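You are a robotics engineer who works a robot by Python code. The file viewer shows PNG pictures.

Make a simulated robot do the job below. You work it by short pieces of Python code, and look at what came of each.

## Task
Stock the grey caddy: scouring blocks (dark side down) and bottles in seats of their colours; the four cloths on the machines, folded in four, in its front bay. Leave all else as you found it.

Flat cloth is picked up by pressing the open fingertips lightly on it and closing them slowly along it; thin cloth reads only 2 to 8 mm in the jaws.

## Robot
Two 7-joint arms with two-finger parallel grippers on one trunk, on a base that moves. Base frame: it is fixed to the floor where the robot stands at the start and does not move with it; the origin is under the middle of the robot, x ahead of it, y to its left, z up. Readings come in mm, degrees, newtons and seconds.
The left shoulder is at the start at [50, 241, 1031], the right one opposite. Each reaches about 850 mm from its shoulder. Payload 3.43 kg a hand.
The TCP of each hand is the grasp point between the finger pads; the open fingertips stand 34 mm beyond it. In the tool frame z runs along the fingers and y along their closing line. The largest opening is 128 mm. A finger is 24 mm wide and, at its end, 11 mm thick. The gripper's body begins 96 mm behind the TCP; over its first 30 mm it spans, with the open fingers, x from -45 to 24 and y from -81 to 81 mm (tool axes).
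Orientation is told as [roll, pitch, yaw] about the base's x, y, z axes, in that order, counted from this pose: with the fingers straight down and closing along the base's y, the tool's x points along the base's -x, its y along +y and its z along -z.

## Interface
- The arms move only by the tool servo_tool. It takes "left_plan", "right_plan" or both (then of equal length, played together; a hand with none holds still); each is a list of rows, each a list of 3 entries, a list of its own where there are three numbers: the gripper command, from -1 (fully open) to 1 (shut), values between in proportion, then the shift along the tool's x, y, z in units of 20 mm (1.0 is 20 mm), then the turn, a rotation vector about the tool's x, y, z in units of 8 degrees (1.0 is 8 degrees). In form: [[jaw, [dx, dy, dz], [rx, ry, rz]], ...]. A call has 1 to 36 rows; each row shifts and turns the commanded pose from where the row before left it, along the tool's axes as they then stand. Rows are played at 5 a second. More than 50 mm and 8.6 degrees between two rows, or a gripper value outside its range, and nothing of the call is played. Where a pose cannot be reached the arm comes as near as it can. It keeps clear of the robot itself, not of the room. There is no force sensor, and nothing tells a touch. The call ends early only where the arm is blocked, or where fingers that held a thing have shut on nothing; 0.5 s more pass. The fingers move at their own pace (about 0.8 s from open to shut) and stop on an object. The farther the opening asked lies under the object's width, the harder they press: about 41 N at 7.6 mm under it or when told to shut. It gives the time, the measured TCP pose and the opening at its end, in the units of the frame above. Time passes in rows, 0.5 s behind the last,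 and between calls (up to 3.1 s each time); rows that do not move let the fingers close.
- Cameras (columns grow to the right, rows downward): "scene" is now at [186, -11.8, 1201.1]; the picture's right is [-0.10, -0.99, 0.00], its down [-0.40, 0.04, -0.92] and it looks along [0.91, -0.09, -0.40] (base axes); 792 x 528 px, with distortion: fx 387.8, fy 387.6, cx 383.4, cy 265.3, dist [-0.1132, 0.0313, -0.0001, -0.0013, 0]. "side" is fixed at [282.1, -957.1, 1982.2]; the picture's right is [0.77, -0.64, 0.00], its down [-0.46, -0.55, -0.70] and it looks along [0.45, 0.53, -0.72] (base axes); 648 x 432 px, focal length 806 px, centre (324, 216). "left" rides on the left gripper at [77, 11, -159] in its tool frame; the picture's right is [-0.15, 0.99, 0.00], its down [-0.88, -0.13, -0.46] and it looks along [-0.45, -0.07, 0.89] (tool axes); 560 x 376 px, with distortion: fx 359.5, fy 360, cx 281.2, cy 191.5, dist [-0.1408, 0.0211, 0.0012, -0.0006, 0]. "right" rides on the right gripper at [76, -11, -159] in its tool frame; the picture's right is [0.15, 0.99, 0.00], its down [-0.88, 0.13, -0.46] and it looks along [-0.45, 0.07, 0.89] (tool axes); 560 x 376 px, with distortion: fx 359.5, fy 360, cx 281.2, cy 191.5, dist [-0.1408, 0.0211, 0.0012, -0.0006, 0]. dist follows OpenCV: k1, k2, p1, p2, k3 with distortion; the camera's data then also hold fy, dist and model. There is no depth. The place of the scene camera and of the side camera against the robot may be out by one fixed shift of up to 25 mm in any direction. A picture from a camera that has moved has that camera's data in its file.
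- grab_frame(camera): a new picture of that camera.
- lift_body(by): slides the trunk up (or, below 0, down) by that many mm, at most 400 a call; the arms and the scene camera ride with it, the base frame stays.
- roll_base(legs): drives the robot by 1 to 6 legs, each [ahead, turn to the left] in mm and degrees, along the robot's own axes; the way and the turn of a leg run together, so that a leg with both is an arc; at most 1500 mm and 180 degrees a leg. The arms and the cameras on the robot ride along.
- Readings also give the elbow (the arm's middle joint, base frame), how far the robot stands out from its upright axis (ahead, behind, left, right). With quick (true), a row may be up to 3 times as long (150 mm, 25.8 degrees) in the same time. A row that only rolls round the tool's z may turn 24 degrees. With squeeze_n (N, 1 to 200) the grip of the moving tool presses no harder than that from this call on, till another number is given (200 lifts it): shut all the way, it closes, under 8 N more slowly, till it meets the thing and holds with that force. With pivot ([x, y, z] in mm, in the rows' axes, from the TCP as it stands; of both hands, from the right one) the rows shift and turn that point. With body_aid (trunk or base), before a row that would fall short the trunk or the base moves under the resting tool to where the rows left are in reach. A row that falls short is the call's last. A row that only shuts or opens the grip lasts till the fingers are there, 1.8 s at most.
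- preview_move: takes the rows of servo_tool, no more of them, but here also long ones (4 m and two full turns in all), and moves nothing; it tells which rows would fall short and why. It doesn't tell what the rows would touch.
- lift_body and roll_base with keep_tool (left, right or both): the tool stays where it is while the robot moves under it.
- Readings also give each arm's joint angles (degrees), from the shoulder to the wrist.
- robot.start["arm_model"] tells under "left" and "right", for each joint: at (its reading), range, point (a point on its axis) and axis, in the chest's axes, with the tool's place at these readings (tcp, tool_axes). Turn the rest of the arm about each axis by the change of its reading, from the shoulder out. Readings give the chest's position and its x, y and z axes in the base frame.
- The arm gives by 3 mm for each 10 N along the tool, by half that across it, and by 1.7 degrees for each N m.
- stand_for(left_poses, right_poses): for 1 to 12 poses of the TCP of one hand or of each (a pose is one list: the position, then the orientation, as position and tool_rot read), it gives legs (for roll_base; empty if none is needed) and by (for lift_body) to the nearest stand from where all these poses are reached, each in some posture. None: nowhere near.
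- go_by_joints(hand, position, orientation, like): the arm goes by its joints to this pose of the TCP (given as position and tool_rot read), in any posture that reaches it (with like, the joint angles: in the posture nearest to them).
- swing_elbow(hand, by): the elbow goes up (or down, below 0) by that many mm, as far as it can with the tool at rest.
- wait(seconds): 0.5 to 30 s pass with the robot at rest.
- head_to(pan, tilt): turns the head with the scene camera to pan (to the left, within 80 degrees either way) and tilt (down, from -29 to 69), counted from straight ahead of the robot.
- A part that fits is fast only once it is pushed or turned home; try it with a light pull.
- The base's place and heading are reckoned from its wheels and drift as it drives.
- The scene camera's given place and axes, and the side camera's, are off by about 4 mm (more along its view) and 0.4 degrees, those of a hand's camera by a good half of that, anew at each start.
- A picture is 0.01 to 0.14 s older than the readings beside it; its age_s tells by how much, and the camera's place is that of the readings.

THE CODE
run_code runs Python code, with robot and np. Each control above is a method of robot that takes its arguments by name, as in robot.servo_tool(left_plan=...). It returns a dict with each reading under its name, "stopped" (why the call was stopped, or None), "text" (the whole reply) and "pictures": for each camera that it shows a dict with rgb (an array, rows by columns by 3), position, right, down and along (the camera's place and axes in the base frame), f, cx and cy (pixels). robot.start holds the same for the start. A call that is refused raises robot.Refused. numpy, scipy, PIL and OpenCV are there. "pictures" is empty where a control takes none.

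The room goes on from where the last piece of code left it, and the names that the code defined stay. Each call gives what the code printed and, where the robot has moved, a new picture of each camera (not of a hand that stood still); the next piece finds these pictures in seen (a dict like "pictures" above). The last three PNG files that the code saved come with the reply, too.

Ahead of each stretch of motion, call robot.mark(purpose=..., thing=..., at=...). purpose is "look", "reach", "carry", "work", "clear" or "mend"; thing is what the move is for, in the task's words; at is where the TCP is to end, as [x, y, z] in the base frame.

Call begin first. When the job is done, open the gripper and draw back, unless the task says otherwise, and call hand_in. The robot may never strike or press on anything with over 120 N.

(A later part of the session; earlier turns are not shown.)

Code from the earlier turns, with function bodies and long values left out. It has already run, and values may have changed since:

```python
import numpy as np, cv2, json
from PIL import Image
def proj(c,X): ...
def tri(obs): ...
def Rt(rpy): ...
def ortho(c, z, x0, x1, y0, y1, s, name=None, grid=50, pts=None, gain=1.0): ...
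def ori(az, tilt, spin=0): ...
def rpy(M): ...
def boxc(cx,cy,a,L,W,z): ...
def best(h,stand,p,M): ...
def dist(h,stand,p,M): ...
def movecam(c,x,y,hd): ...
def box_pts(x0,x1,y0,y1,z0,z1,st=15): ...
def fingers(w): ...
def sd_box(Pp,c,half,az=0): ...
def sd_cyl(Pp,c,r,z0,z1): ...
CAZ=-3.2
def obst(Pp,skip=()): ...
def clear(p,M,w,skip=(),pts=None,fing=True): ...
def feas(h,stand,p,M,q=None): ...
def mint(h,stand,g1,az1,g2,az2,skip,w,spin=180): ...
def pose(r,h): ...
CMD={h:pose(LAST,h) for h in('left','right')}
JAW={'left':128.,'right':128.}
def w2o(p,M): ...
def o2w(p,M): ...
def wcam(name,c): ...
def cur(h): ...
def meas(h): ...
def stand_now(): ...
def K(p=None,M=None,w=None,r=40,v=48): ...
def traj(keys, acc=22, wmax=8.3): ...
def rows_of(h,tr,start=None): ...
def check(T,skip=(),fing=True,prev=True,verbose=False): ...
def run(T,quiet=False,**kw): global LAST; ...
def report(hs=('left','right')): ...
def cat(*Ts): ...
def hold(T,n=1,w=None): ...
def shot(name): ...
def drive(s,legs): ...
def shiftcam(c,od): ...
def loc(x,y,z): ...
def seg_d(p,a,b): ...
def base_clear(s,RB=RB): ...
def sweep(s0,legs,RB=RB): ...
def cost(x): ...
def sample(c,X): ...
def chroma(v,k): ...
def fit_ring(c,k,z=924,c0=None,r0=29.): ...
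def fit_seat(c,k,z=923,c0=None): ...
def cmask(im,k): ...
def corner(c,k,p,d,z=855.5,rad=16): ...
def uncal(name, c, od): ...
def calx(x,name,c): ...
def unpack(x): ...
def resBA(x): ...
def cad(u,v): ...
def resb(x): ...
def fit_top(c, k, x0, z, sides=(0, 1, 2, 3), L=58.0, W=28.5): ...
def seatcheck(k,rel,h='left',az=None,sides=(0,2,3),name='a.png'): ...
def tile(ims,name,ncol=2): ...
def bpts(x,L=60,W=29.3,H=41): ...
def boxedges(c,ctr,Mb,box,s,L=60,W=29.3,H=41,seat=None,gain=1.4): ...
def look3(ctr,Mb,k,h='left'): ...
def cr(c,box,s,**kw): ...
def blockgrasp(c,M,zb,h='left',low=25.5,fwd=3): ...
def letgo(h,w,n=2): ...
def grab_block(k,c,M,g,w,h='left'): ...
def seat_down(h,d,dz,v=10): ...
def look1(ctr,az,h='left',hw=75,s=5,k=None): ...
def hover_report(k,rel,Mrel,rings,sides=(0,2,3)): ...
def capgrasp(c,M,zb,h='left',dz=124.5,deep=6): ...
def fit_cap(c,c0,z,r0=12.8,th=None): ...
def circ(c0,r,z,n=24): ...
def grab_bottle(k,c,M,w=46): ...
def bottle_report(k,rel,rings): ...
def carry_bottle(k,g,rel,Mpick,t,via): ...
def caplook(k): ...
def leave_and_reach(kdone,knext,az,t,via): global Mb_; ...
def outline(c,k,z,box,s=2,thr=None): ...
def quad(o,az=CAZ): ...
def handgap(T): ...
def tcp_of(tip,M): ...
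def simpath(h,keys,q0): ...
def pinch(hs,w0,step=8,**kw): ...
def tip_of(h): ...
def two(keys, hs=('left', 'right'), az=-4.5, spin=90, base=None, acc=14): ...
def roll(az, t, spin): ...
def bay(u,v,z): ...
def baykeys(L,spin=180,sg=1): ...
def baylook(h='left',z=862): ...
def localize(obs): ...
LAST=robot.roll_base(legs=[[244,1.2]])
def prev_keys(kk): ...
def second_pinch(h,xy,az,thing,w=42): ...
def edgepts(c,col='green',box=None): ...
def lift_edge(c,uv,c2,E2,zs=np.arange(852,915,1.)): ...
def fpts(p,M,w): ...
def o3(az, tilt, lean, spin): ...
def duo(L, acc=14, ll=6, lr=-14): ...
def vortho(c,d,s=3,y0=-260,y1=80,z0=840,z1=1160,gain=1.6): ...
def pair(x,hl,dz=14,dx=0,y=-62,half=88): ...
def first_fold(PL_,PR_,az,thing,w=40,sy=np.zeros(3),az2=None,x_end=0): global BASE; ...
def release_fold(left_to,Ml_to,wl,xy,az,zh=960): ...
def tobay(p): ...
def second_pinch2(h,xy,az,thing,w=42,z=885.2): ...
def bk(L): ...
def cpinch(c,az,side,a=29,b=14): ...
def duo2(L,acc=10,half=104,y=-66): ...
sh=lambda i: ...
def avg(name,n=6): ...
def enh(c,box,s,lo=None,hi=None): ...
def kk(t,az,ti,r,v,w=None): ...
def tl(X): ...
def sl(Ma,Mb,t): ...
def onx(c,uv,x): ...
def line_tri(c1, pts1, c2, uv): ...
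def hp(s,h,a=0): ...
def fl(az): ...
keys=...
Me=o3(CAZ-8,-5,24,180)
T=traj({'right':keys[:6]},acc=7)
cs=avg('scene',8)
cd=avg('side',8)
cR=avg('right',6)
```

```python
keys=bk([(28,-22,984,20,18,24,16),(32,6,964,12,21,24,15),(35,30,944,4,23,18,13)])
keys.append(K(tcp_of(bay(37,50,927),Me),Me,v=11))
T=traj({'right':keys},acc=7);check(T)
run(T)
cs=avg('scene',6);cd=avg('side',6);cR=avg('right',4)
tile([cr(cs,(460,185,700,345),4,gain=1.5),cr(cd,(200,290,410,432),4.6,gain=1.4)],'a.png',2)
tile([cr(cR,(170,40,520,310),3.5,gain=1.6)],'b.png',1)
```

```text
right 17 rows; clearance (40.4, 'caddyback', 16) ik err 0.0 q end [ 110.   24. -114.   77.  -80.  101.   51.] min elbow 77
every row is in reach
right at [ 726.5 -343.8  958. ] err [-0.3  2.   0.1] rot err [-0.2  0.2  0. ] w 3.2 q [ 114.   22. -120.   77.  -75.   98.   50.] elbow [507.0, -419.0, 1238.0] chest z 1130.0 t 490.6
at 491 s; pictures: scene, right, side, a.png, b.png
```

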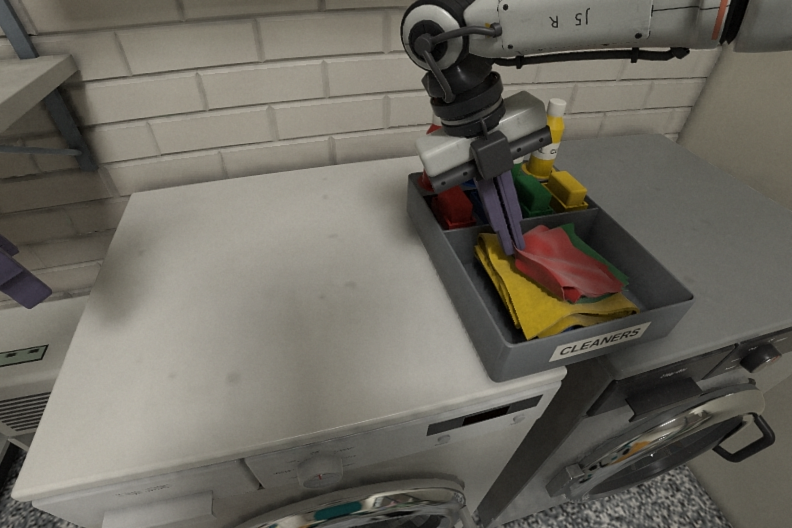

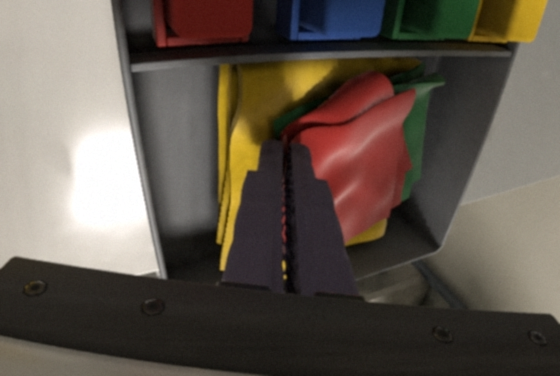

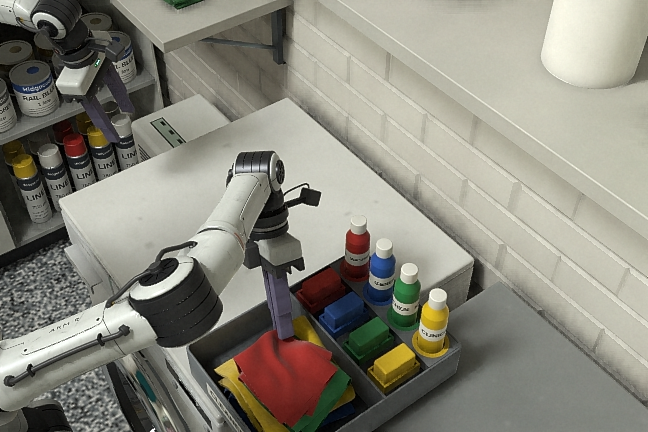

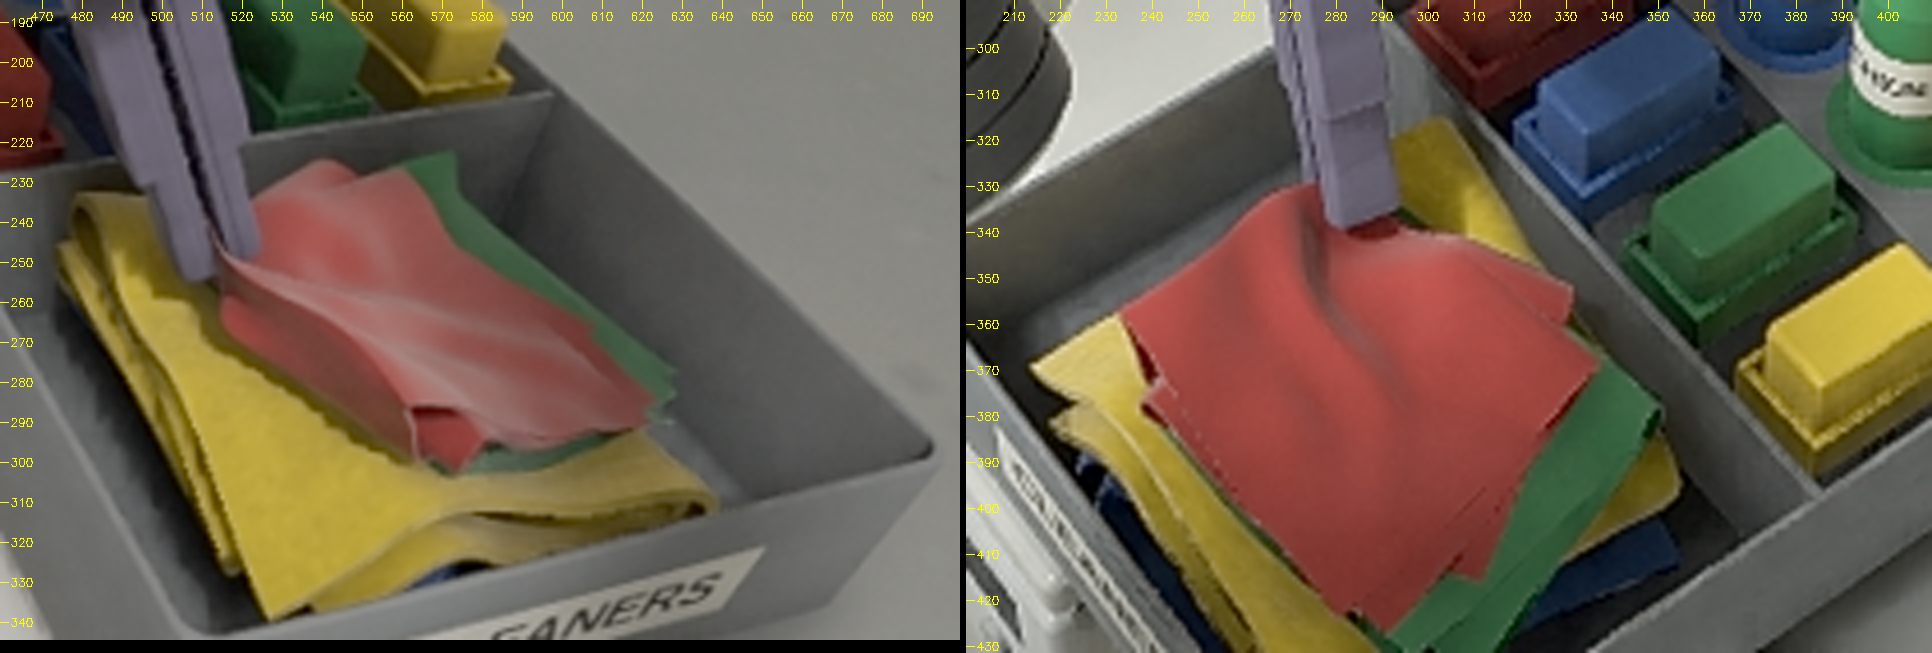

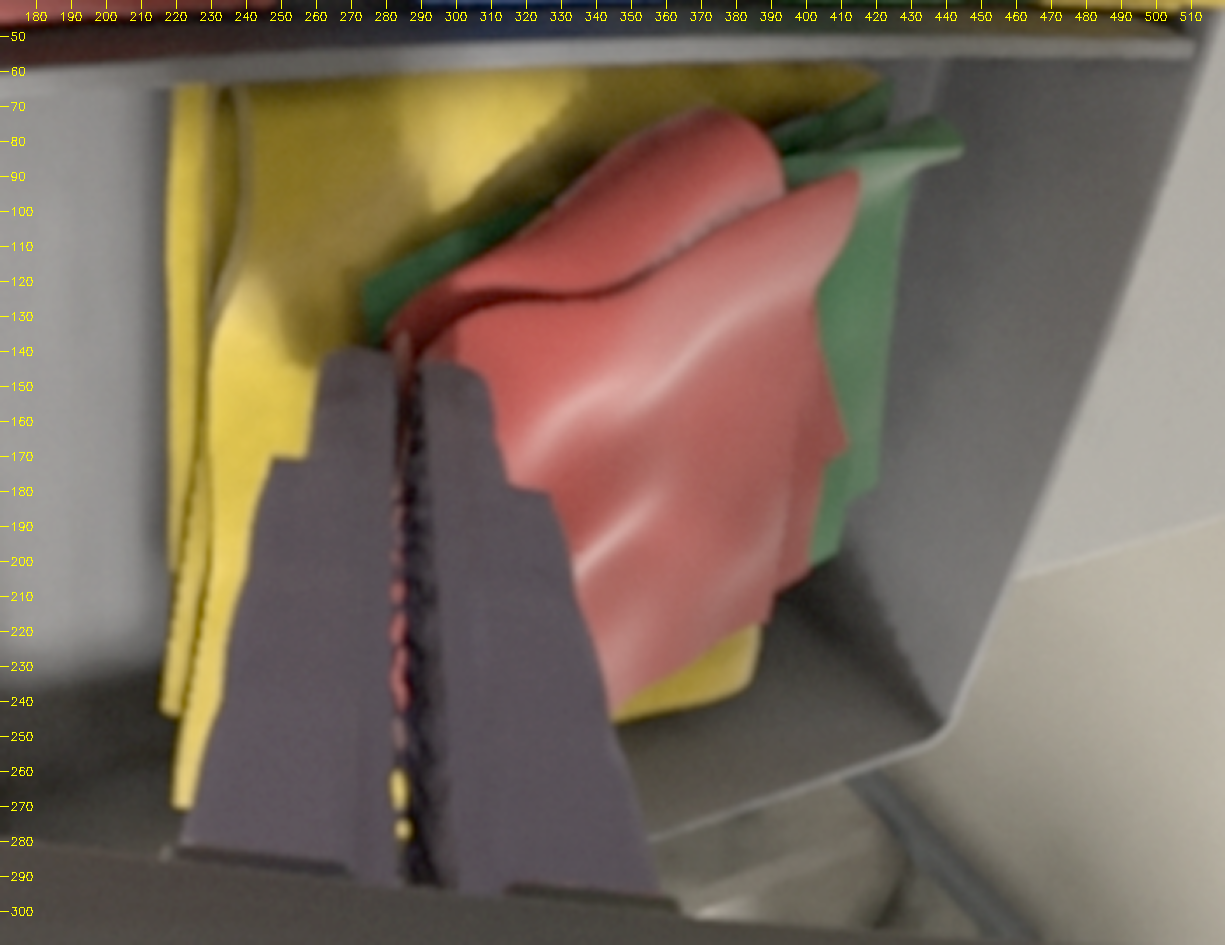

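```python
p,M=cur('right');yv=M[:,1]*np.sign(M[2,1])
T1={'right':[(p+3*yv,M,24),(p+7*yv,M,24),(p+10*yv,M,24)]}
sv=dict(JAW),dict(CMD);JAW['right']=24;CMD['right']=w2o(*T1['right'][-1][:2])
p1=p+10*yv-42*M[:,2];Mu=o3(CAZ,0,6,180);pu=bay(0,40,1045)
T2=traj({'right':[K(p1,M,r=16,v=18),K(pu,Mu,v=30)]},acc=10)
JAW.update(sv[0]);CMD.update(sv[1]);T=cat(T1,T2);check(T)
robot.mark(purpose='clear',thing='red cloth',at=w2o(pu,Mu)[0].tolist());run(T)
cs=avg('scene',6);cd=avg('side',6);cR=avg('right',4)
tile([cr(cs,(460,185,700,345),4,gain=1.5),cr(cd,(200,290,410,432),4.6,gain=1.4)],'a.png',2)
tile([cr(cR,(150,20,500,310),3.5,gain=1.6)],'b.png',1)
```

```text
right 12 rows; clearance (39.0, 'caddyback', 0) ik err 0.0 q end [ 123.   44. -109.   93.  -71.   98.   42.] min elbow 75
every row is in reach
right at [ 683.5 -365.4 1044.6] err [-0.4  1.4 -0.4] rot err [ 0.1 -0.1 -0.1] w 24.2 q [ 125.   43. -113.   94.  -69.   95.   41.] elbow [420.0, -508.0, 1263.0] chest z 1131.5 t 493.5
at 493 s; pictures: scene, right, side, a.png, b.png
```

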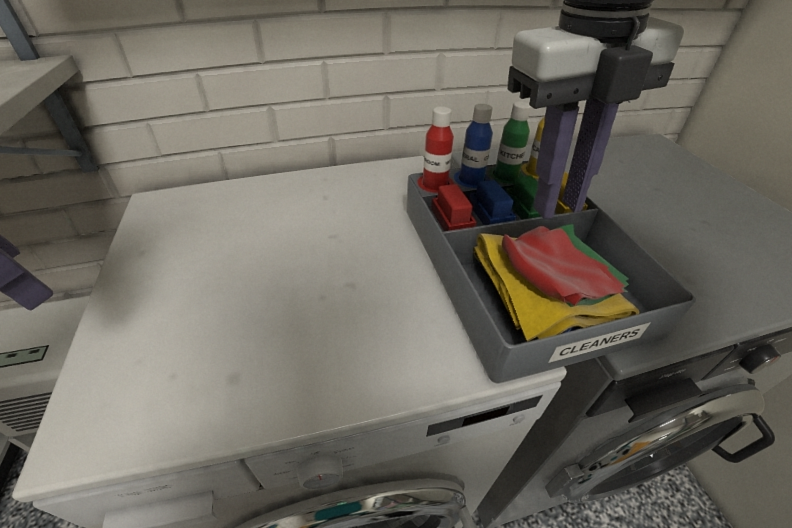

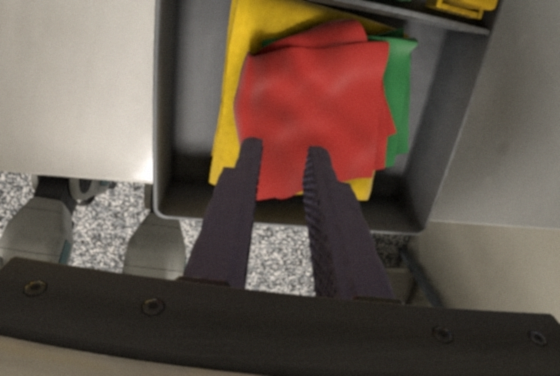

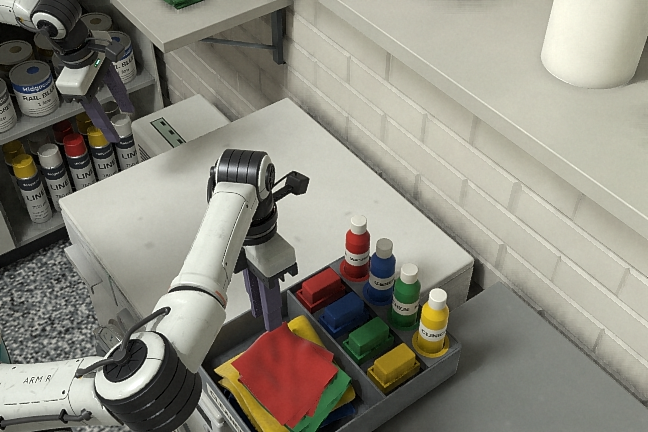

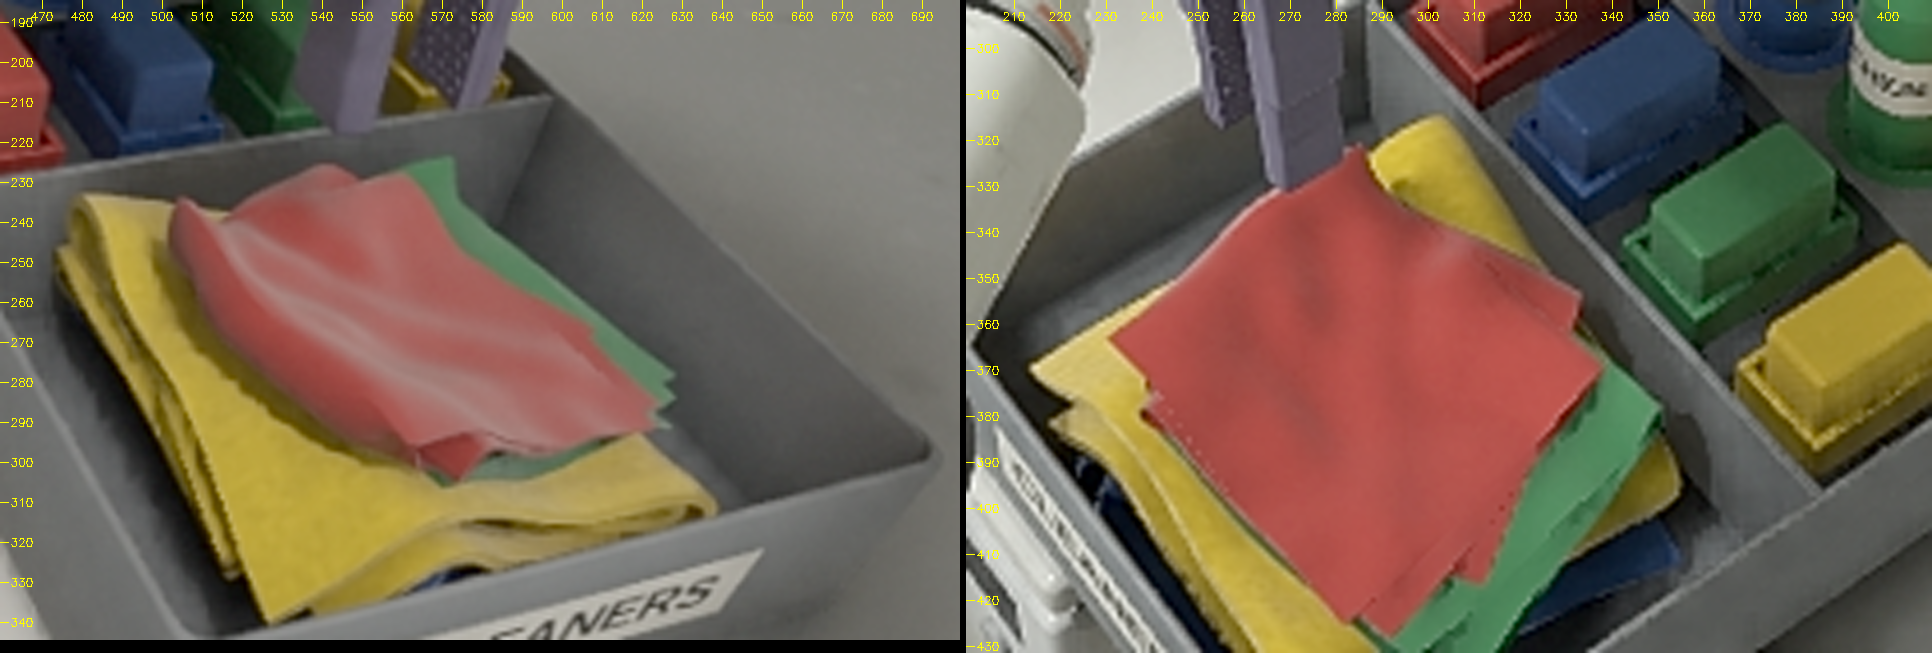

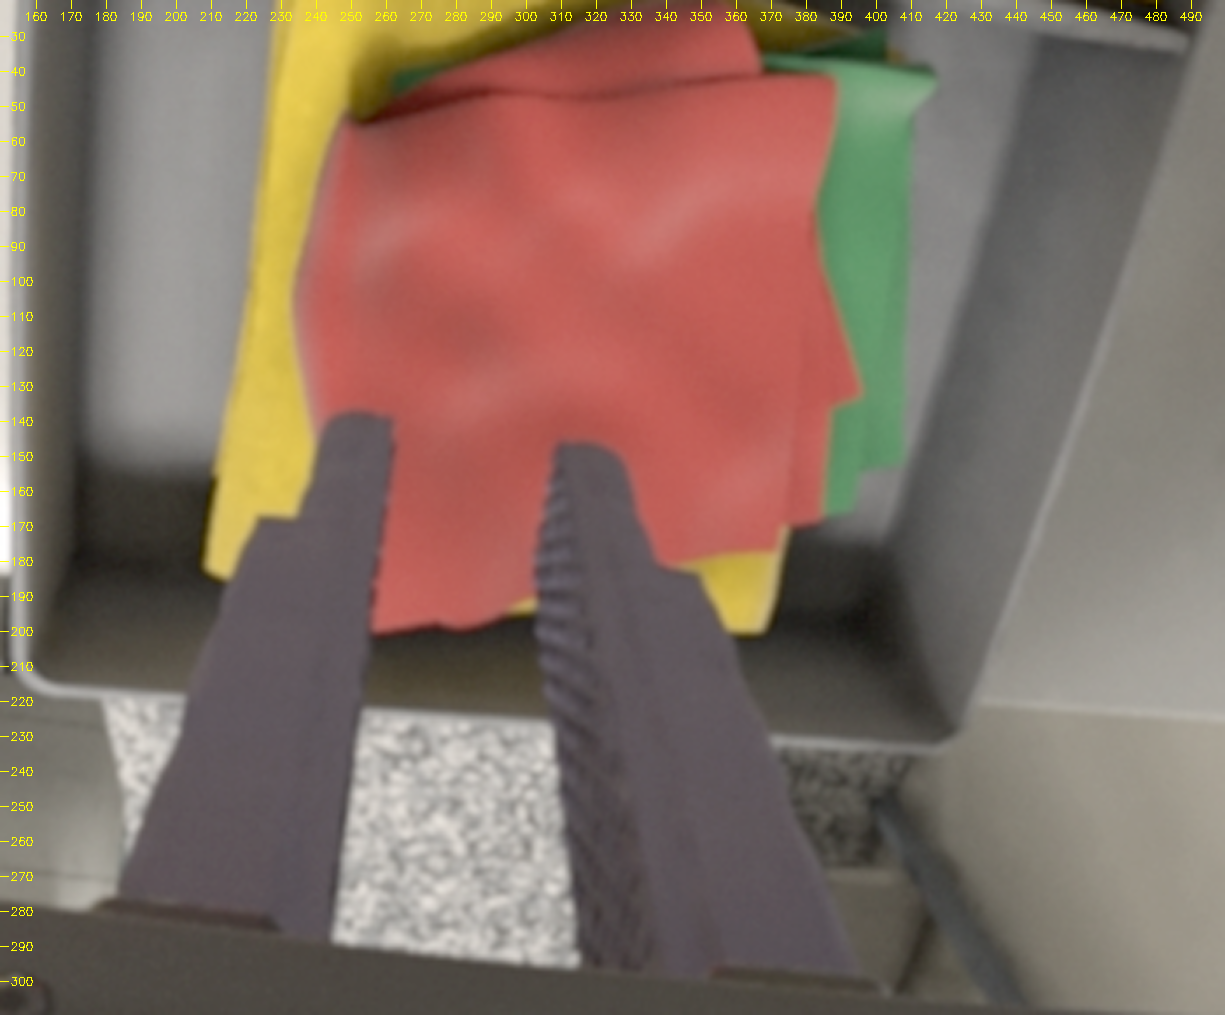

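```python
for nm,obs in [('closed corner',[(cs,(505,234)),(cd,(284.5,321.5)),(cR,(249,54))]),('top hem',[(cs,(560,228)),(cd,(337.5,370)),(cR,(388,43))]),('low hem',[(cs,(542,226)),(cd,(333,353))]),('c1',[(cs,(607,266)),(cd,(311.5,416)),(cR,(396,132))]),('c2',[(cs,(621,285)),(cd,(292,428)),(cR,(385,168))]),('c3',[(cs,(621,292)),(cd,(282,424)),(cR,(371,177))]),('fold end',[(cs,(562,295)),(cd,(231,363))]),('inner end',[(cs,(578,293)),(cd,(238,377))]),('yellow far-left',[(cs,(481,233)),(cd,(302,315))]),('yellow near-left',[(cs,(527,340)),(cd,(213,369)),(cR,(209,183))])]:
    X,e=tri(obs);print(nm,tobay(X),e)
tile([ortho(c,918,580,790,-545,-270,2.6,gain=1.5) for c in (cR,cd,cs)],'a.png',3)
```

```text
closed corner [ 46.  61. 943.] [array([0.1, 0.3]), array([ 1. , -0.3]), array([-1.1,  1.6])]
top hem [ 68. -45. 917.] [array([0.6, 0.2]), array([ 0.5, -0.4]), array([-1. ,  0.2])]
low hem [ 78. -19. 920.] [array([-0.6, -0.8]), array([-0.4,  0.8])]
c1 [ -5. -78. 903.] [array([1.3, 0.2]), array([ 0.5, -0.4]), array([-1.5, -0.6])]
c2 [-40. -77. 903.] [array([ 2.8, -0.1]), array([ 0.2, -0.4]), array([-2.4, -2.2])]
c3 [-50. -65. 905.] [array([ 1.4, -1.1]), array([-0.3,  0.6]), array([-1.9, -1.5])]
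fold end [-64.  47. 942.] [array([0.1, 0.1]), array([ 0.1, -0.1])]
inner end [-65.  24. 938.] [array([1.2, 1.8]), array([ 0.9, -1.3])]
yellow far-left [ 85.  72. 917.] [array([-0., -0.]), array([-0.,  0.])]
yellow near-left [-78.  84. 894.] [array([ 0.6, -0.3]), array([-0.2,  0.2]), array([-0.7, -0.6])]
at 493 s; pictures: none, as the robot has not moved
```

```python
Mp=ori(CAZ+14,0,90)
tp_=bay(-6,42,884)
T=traj({'right':[K(tcp_of(bay(-6,42,958),Mp),Mp,w=74,r=14,v=44),K(tcp_of(tp_,Mp),Mp,w=74,v=12)]},acc=14);check(T)
robot.mark(purpose='work',thing='red cloth, pat its fold flat',at=w2o(tcp_of(tp_,Mp),Mp)[0].tolist());run(T)
cs=avg('scene',3);cd=avg('side',3)
tile([cr(cs,(460,185,700,345),4,gain=1.5),cr(cd,(200,290,410,432),4.6,gain=1.4)],'a.png',2)
```

```text
right 18 rows; clearance (29.7, 'caddyfront', 17) ik err 0.0 q end [ 106.   51. -108.  101.  -81.   84.  120.] min elbow 93
every row is in reach
right at [ 678.4 -360.6  927.1] err [0.3 3.9 9.1] rot err [ 0.  -0.2  0. ] w 74.0 q [ 120.   47. -124.  101.  -72.   75.  118.] elbow [420.0, -523.0, 1233.0] chest z 1131.1 t 497.4
at 497 s; pictures: scene, right, side, a.png
```

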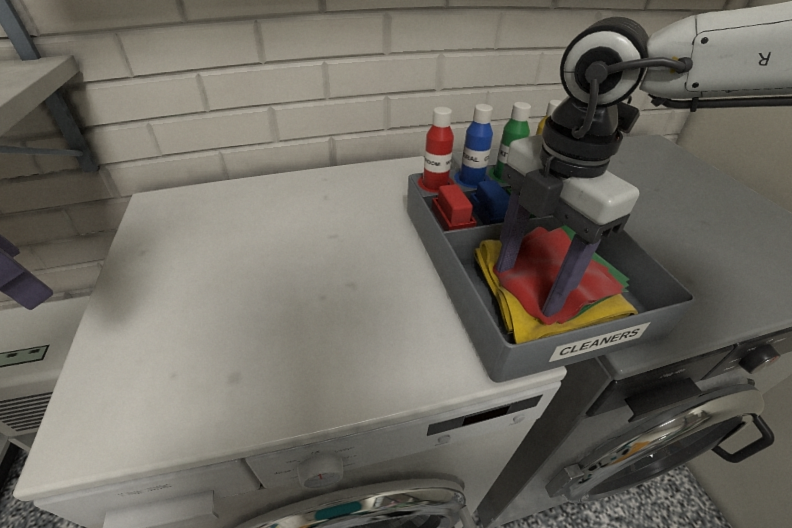

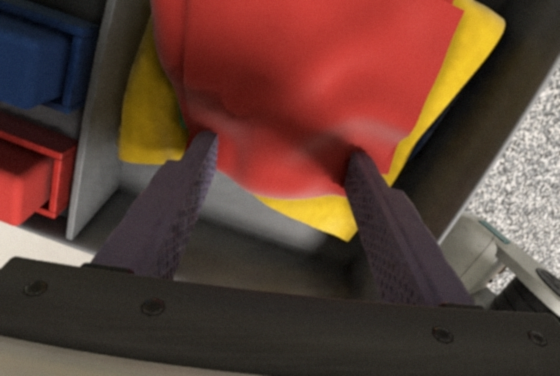

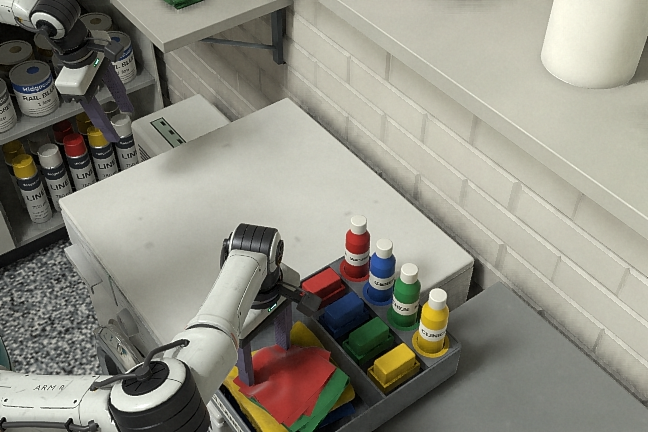

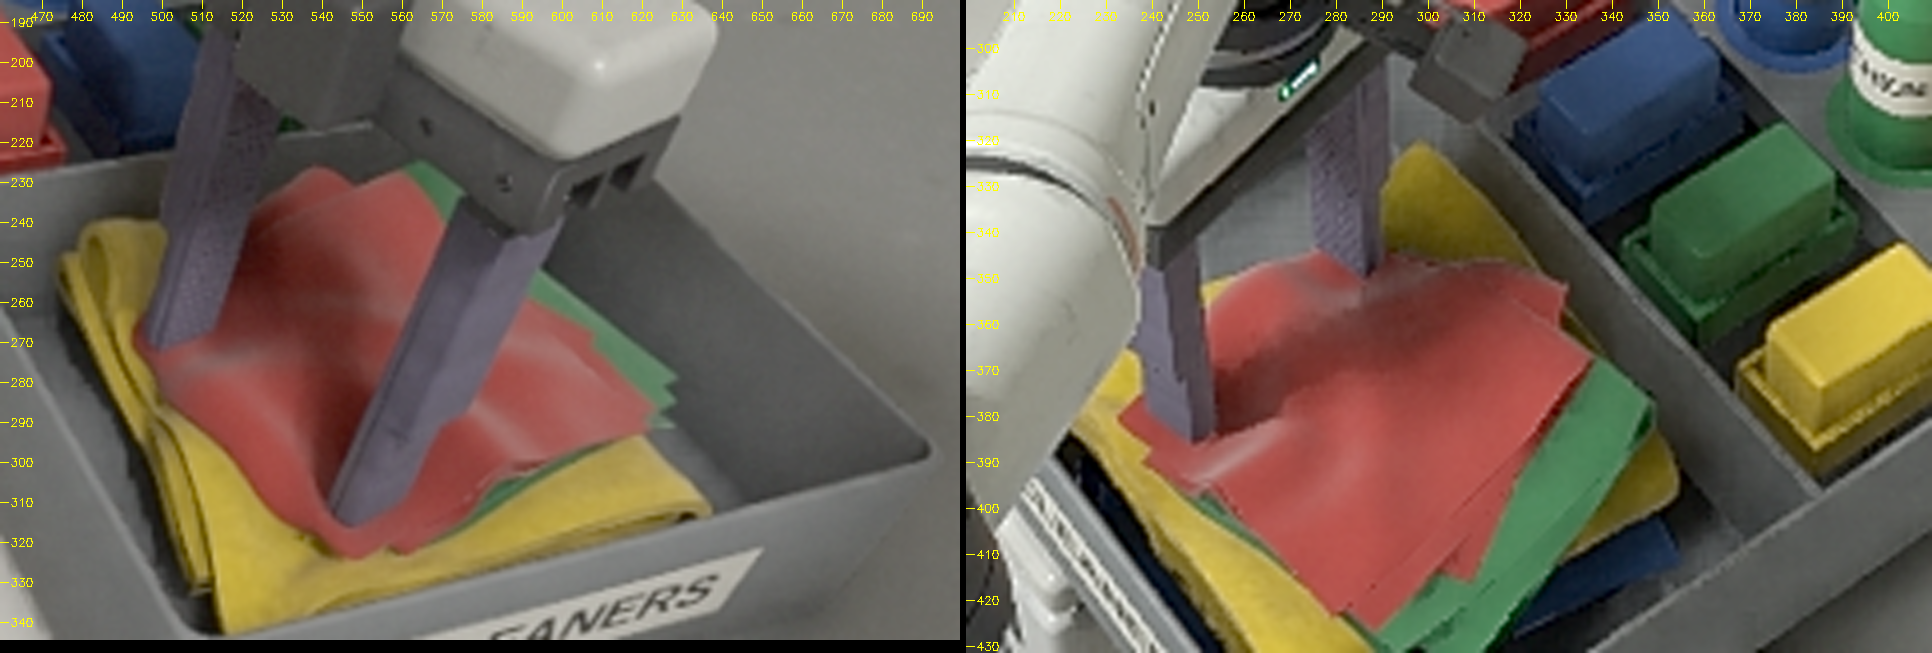

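```python
p,M=cur('right');pe=np.array([590,-400,1090.]);Mend=ori(0,12,120)
T=traj({'right':[K(p+[0,0,30],M,r=10,v=14),K(p+[0,0,100],M,r=45,v=34),K(pe,Mend,w=90,v=40)]},acc=12);check(T)
robot.mark(purpose='clear',thing='red cloth',at=w2o(pe,Mend)[0].tolist());run(T)
cs=avg('scene',6);cd=avg('side',6);cR=avg('right',4)
tile([cr(cs,(395,85,705,390),3.4,gain=1.4),cr(cd,(180,205,470,432),3.6,gain=1.3)],'a.png',2)
tile([cr(cs,(460,205,660,350),6,gain=1.5)],'b.png',1)
```

```text
right 10 rows; clearance (30.1, 'caddyfront', 0) ik err 0.0 q end [131.  69. -99. 117. -71. 101. 102.] min elbow 98
every row is in reach
right at [ 589.5 -397.6 1090.7] err [-0.5  2.4  0.7] rot err [0.  0.1 0.1] w 89.8 q [ 144.   68. -114.  117.  -68.   96.  101.] elbow [297.0, -573.0, 1236.0] chest z 1131.0 t 499.8
at 500 s; pictures: scene, right, side, b.png
```

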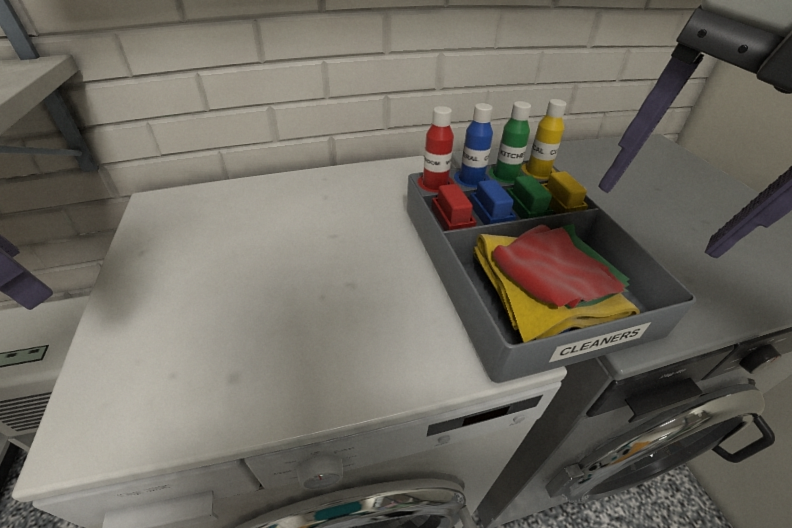

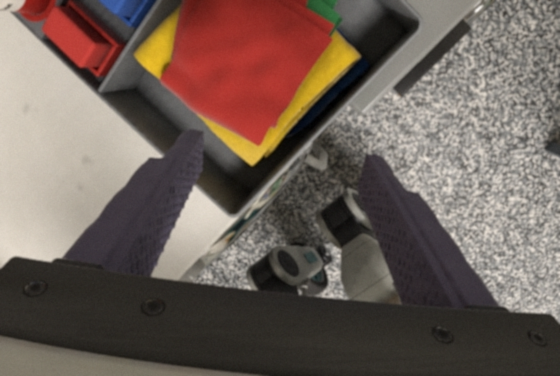

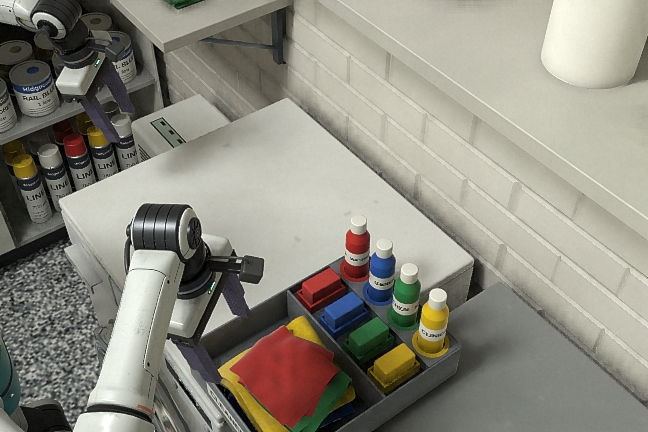

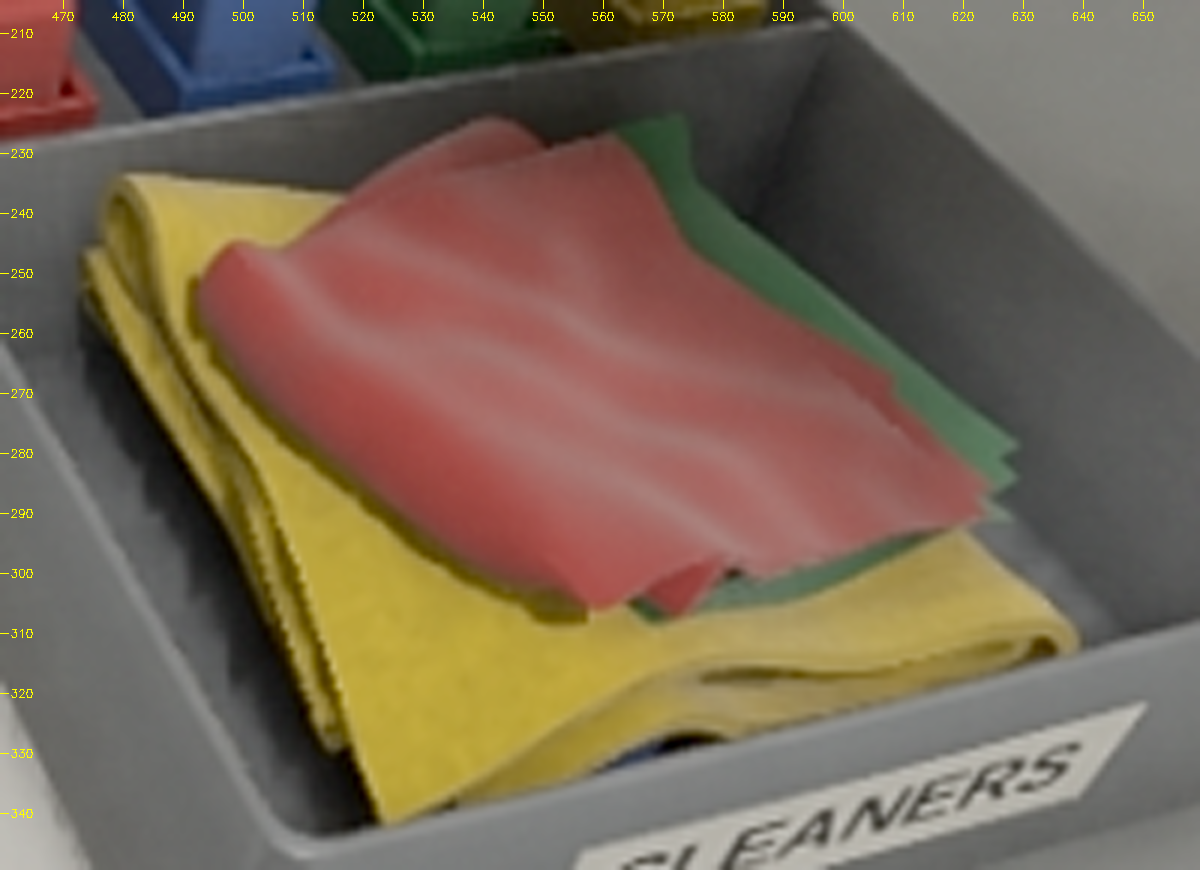

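```python
cs=avg('scene',6);cd=avg('side',8);cR=avg('right',4)
s0=robot.start['pictures']['side']['rgb']
Image.fromarray(np.hstack([cv2.resize(s0,None,fx=1.5,fy=1.5,interpolation=cv2.INTER_CUBIC),cv2.resize(cd['rgb'],None,fx=1.5,fy=1.5,interpolation=cv2.INTER_CUBIC)])).save('a.png')
tile([cr(cs,(395,85,625,245),4.5,gain=1.4),cr(cd,(280,205,470,410),4,gain=1.3)],'b.png',2)
for nm,obs in [('closed corner',[(cs,(498,245)),(cR,(162,75))]),('fold end',[(cs,(558,306)),(cR,(259,144))]),('corner',[(cs,(621,292)),(cR,(332,39))])]:
    X,e=tri(obs);print(nm,tobay(X),e)
print(LAST['left_gripper_width'],LAST['right_gripper_width'])
```

```text
closed corner [ 48.  65. 923.] [array([0.6, 0.7]), array([-1.3, -0.2])]
fold end [-67.  48. 927.] [array([0.9, 0.7]), array([-1.3, -0.2])]
corner [-50. -67. 900.] [array([0.9, 0.5]), array([-1.3, -0.3])]
61.0 89.8
at 500 s; pictures: a.png
```

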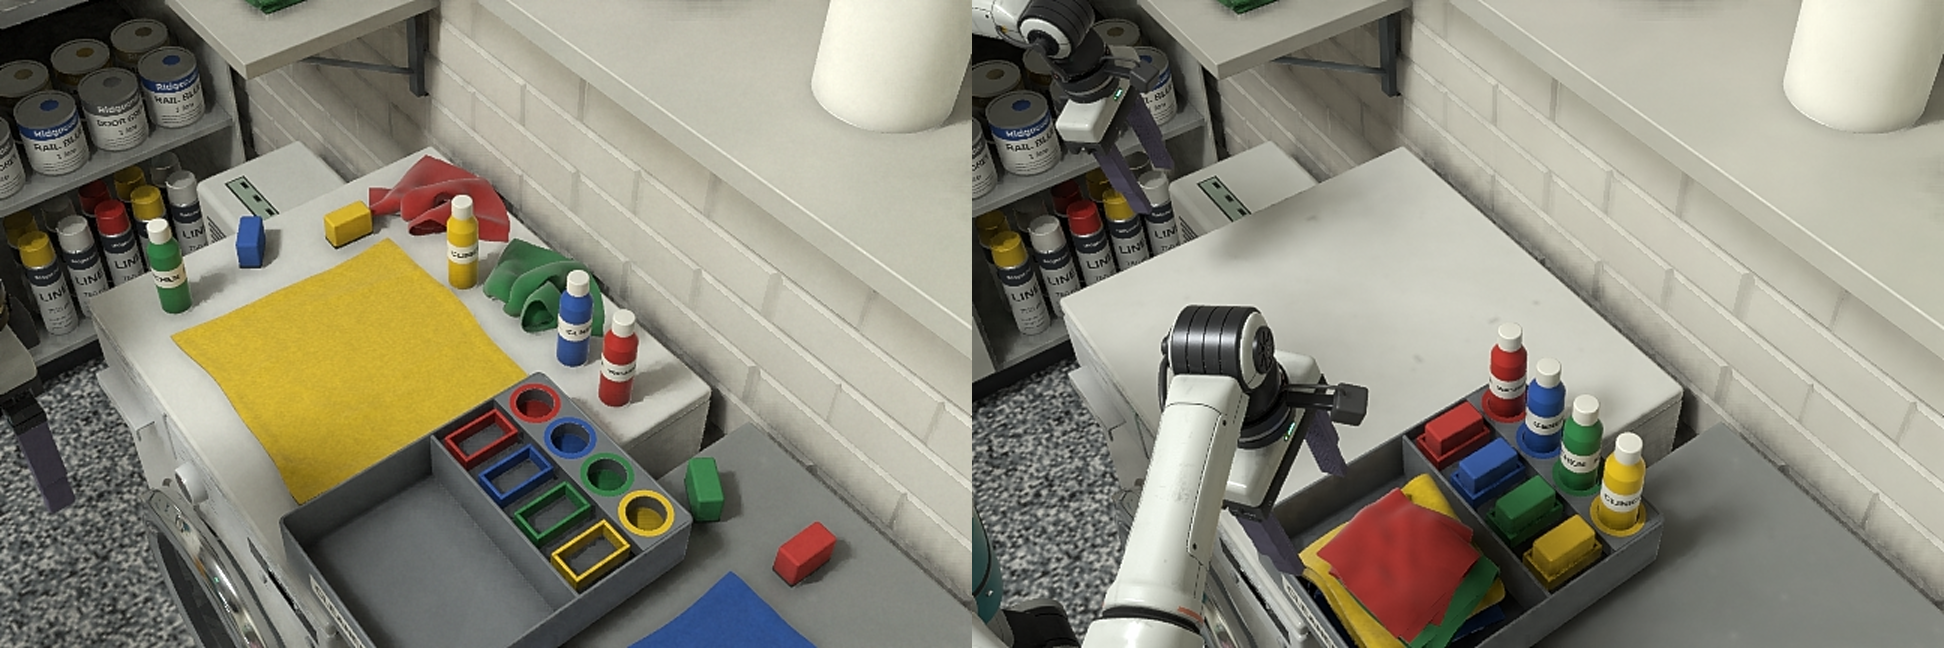

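```python
cs=avg('scene',14);cd=avg('side',20);cR=avg('right',10)
tile([cr(cd,(268,345,348,432),11,gain=1.3),cr(cs,(570,240,640,310),12,gain=1.4)],'a.png',2)
tile([cr(cR,(150,0,375,170),6,gain=1.5)],'b.png',1)
for nm,obs in [('c1',[(cs,(608,267)),(cd,(311.5,416))]),('c2',[(cs,(623,284)),(cd,(292,428))]),('c3',[(cs,(622,291)),(cd,(282,424))])]:
    X,e=tri(obs);print(nm,tobay(X),e,proj(cR,X))
```

```text
c1 [ -6. -78. 902.] [array([0., 0.]), array([ 0., -0.])] [304.5  -3.9]
c2 [-40. -76. 902.] [array([0.5, 0.7]), array([ 0.4, -0.6])] [330.2  22.8]
c3 [-50. -64. 904.] [array([-0.2, -0.3]), array([-0.2,  0.2])] [328.8  40.5]
at 500 s; pictures: a.png, b.png
```

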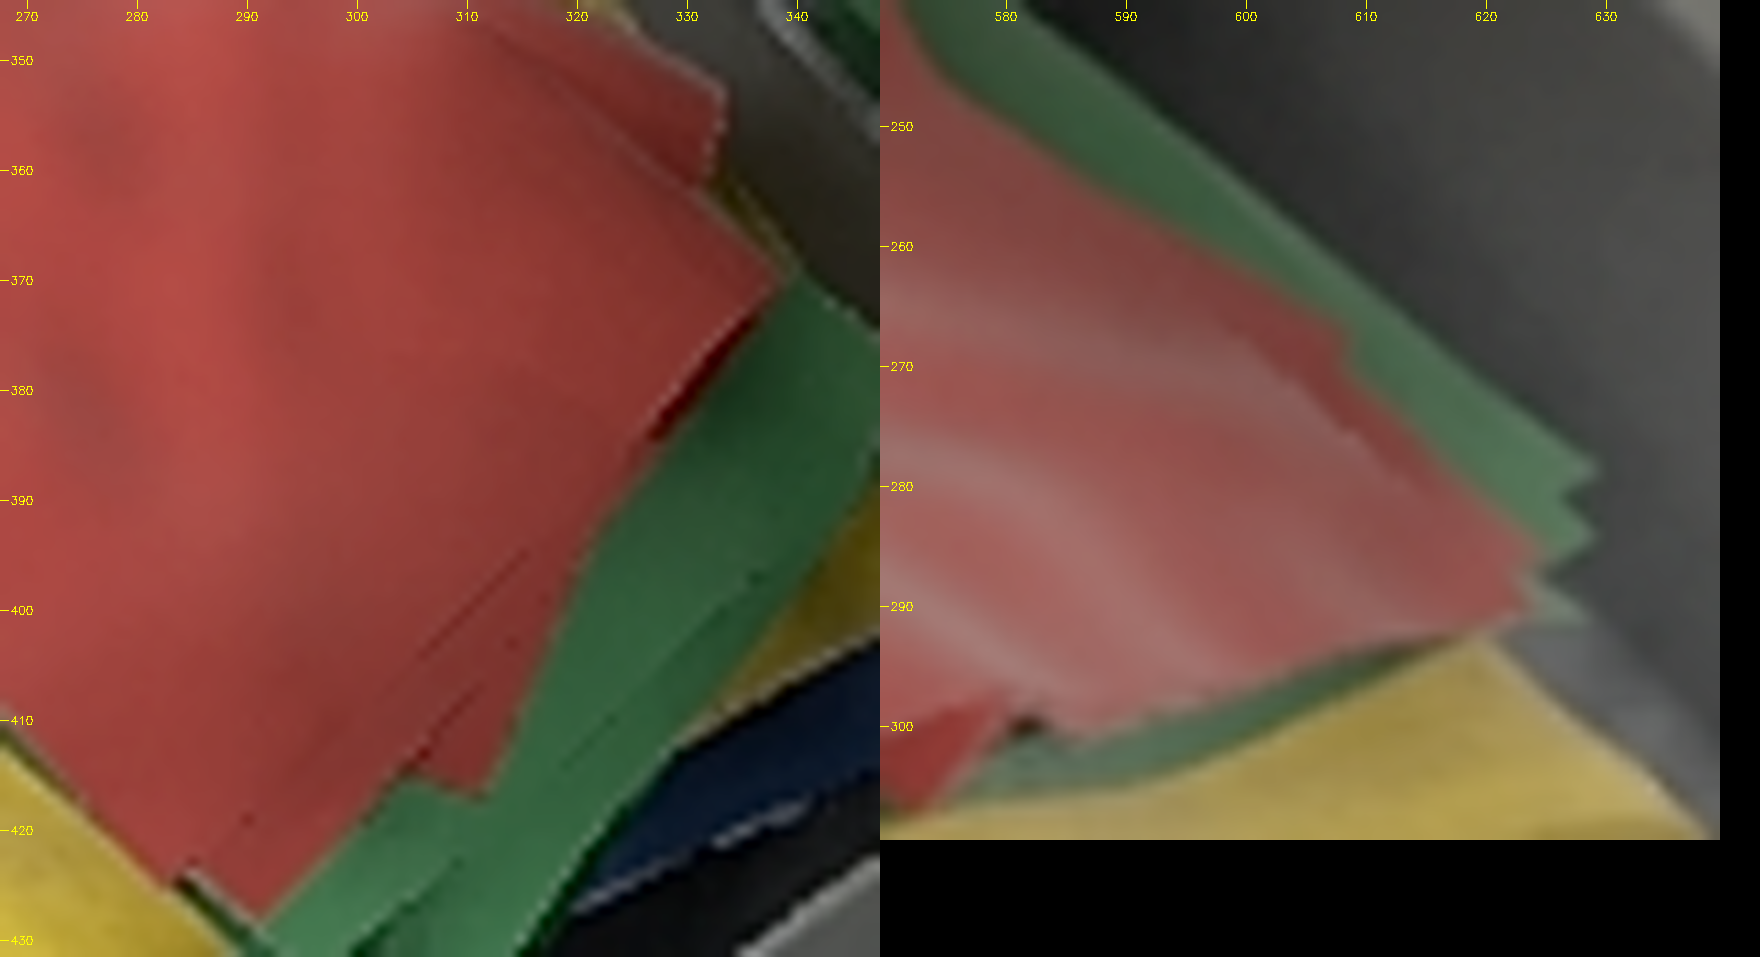

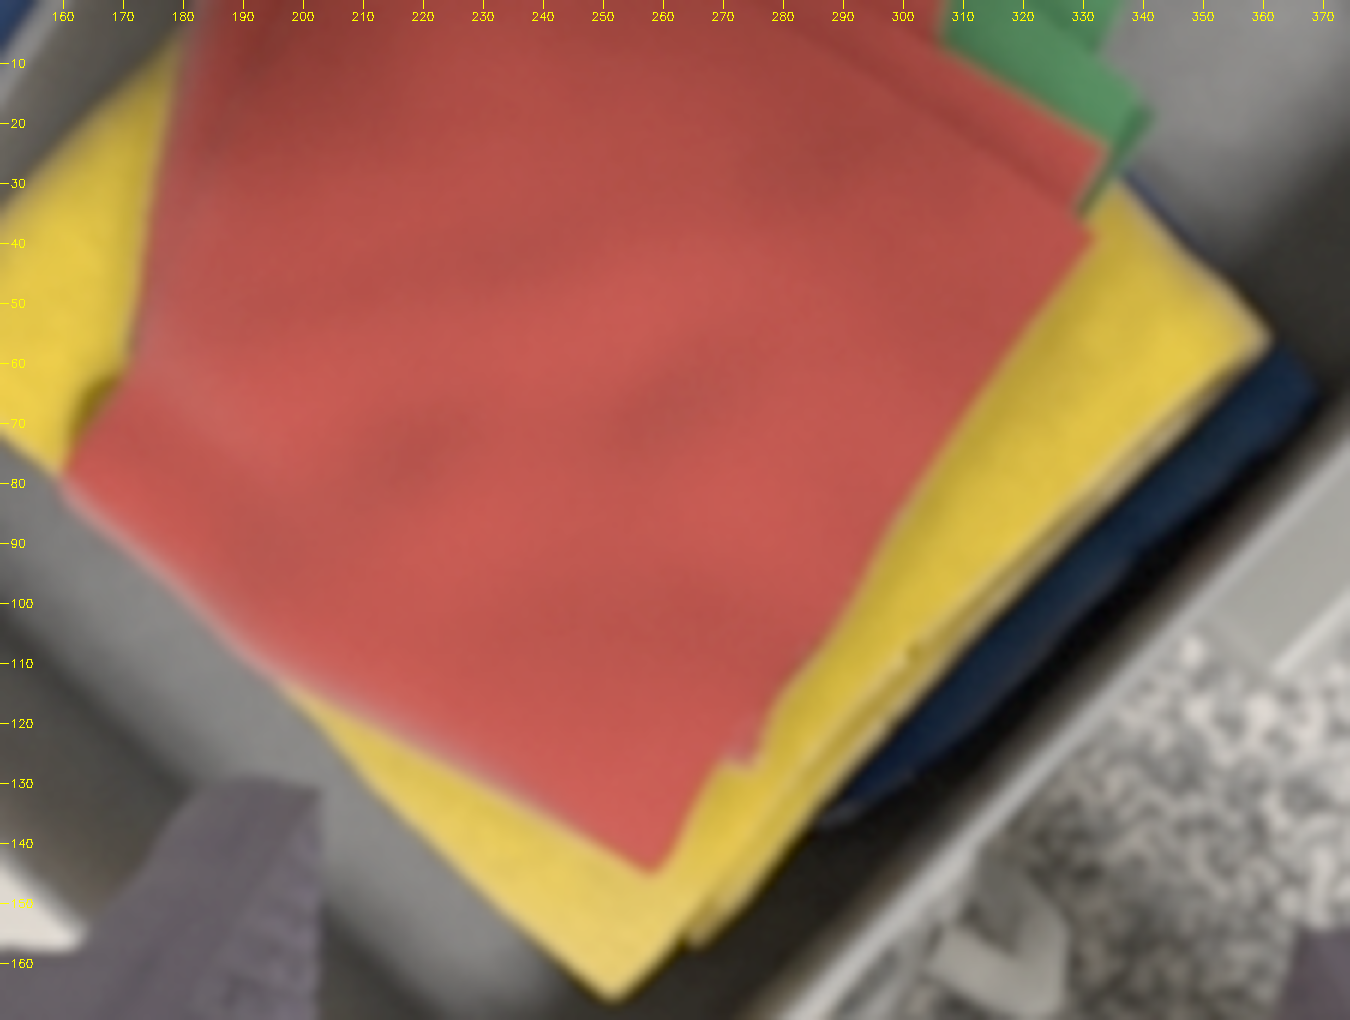

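Request:
hand_in()

```text
Handed in.
```

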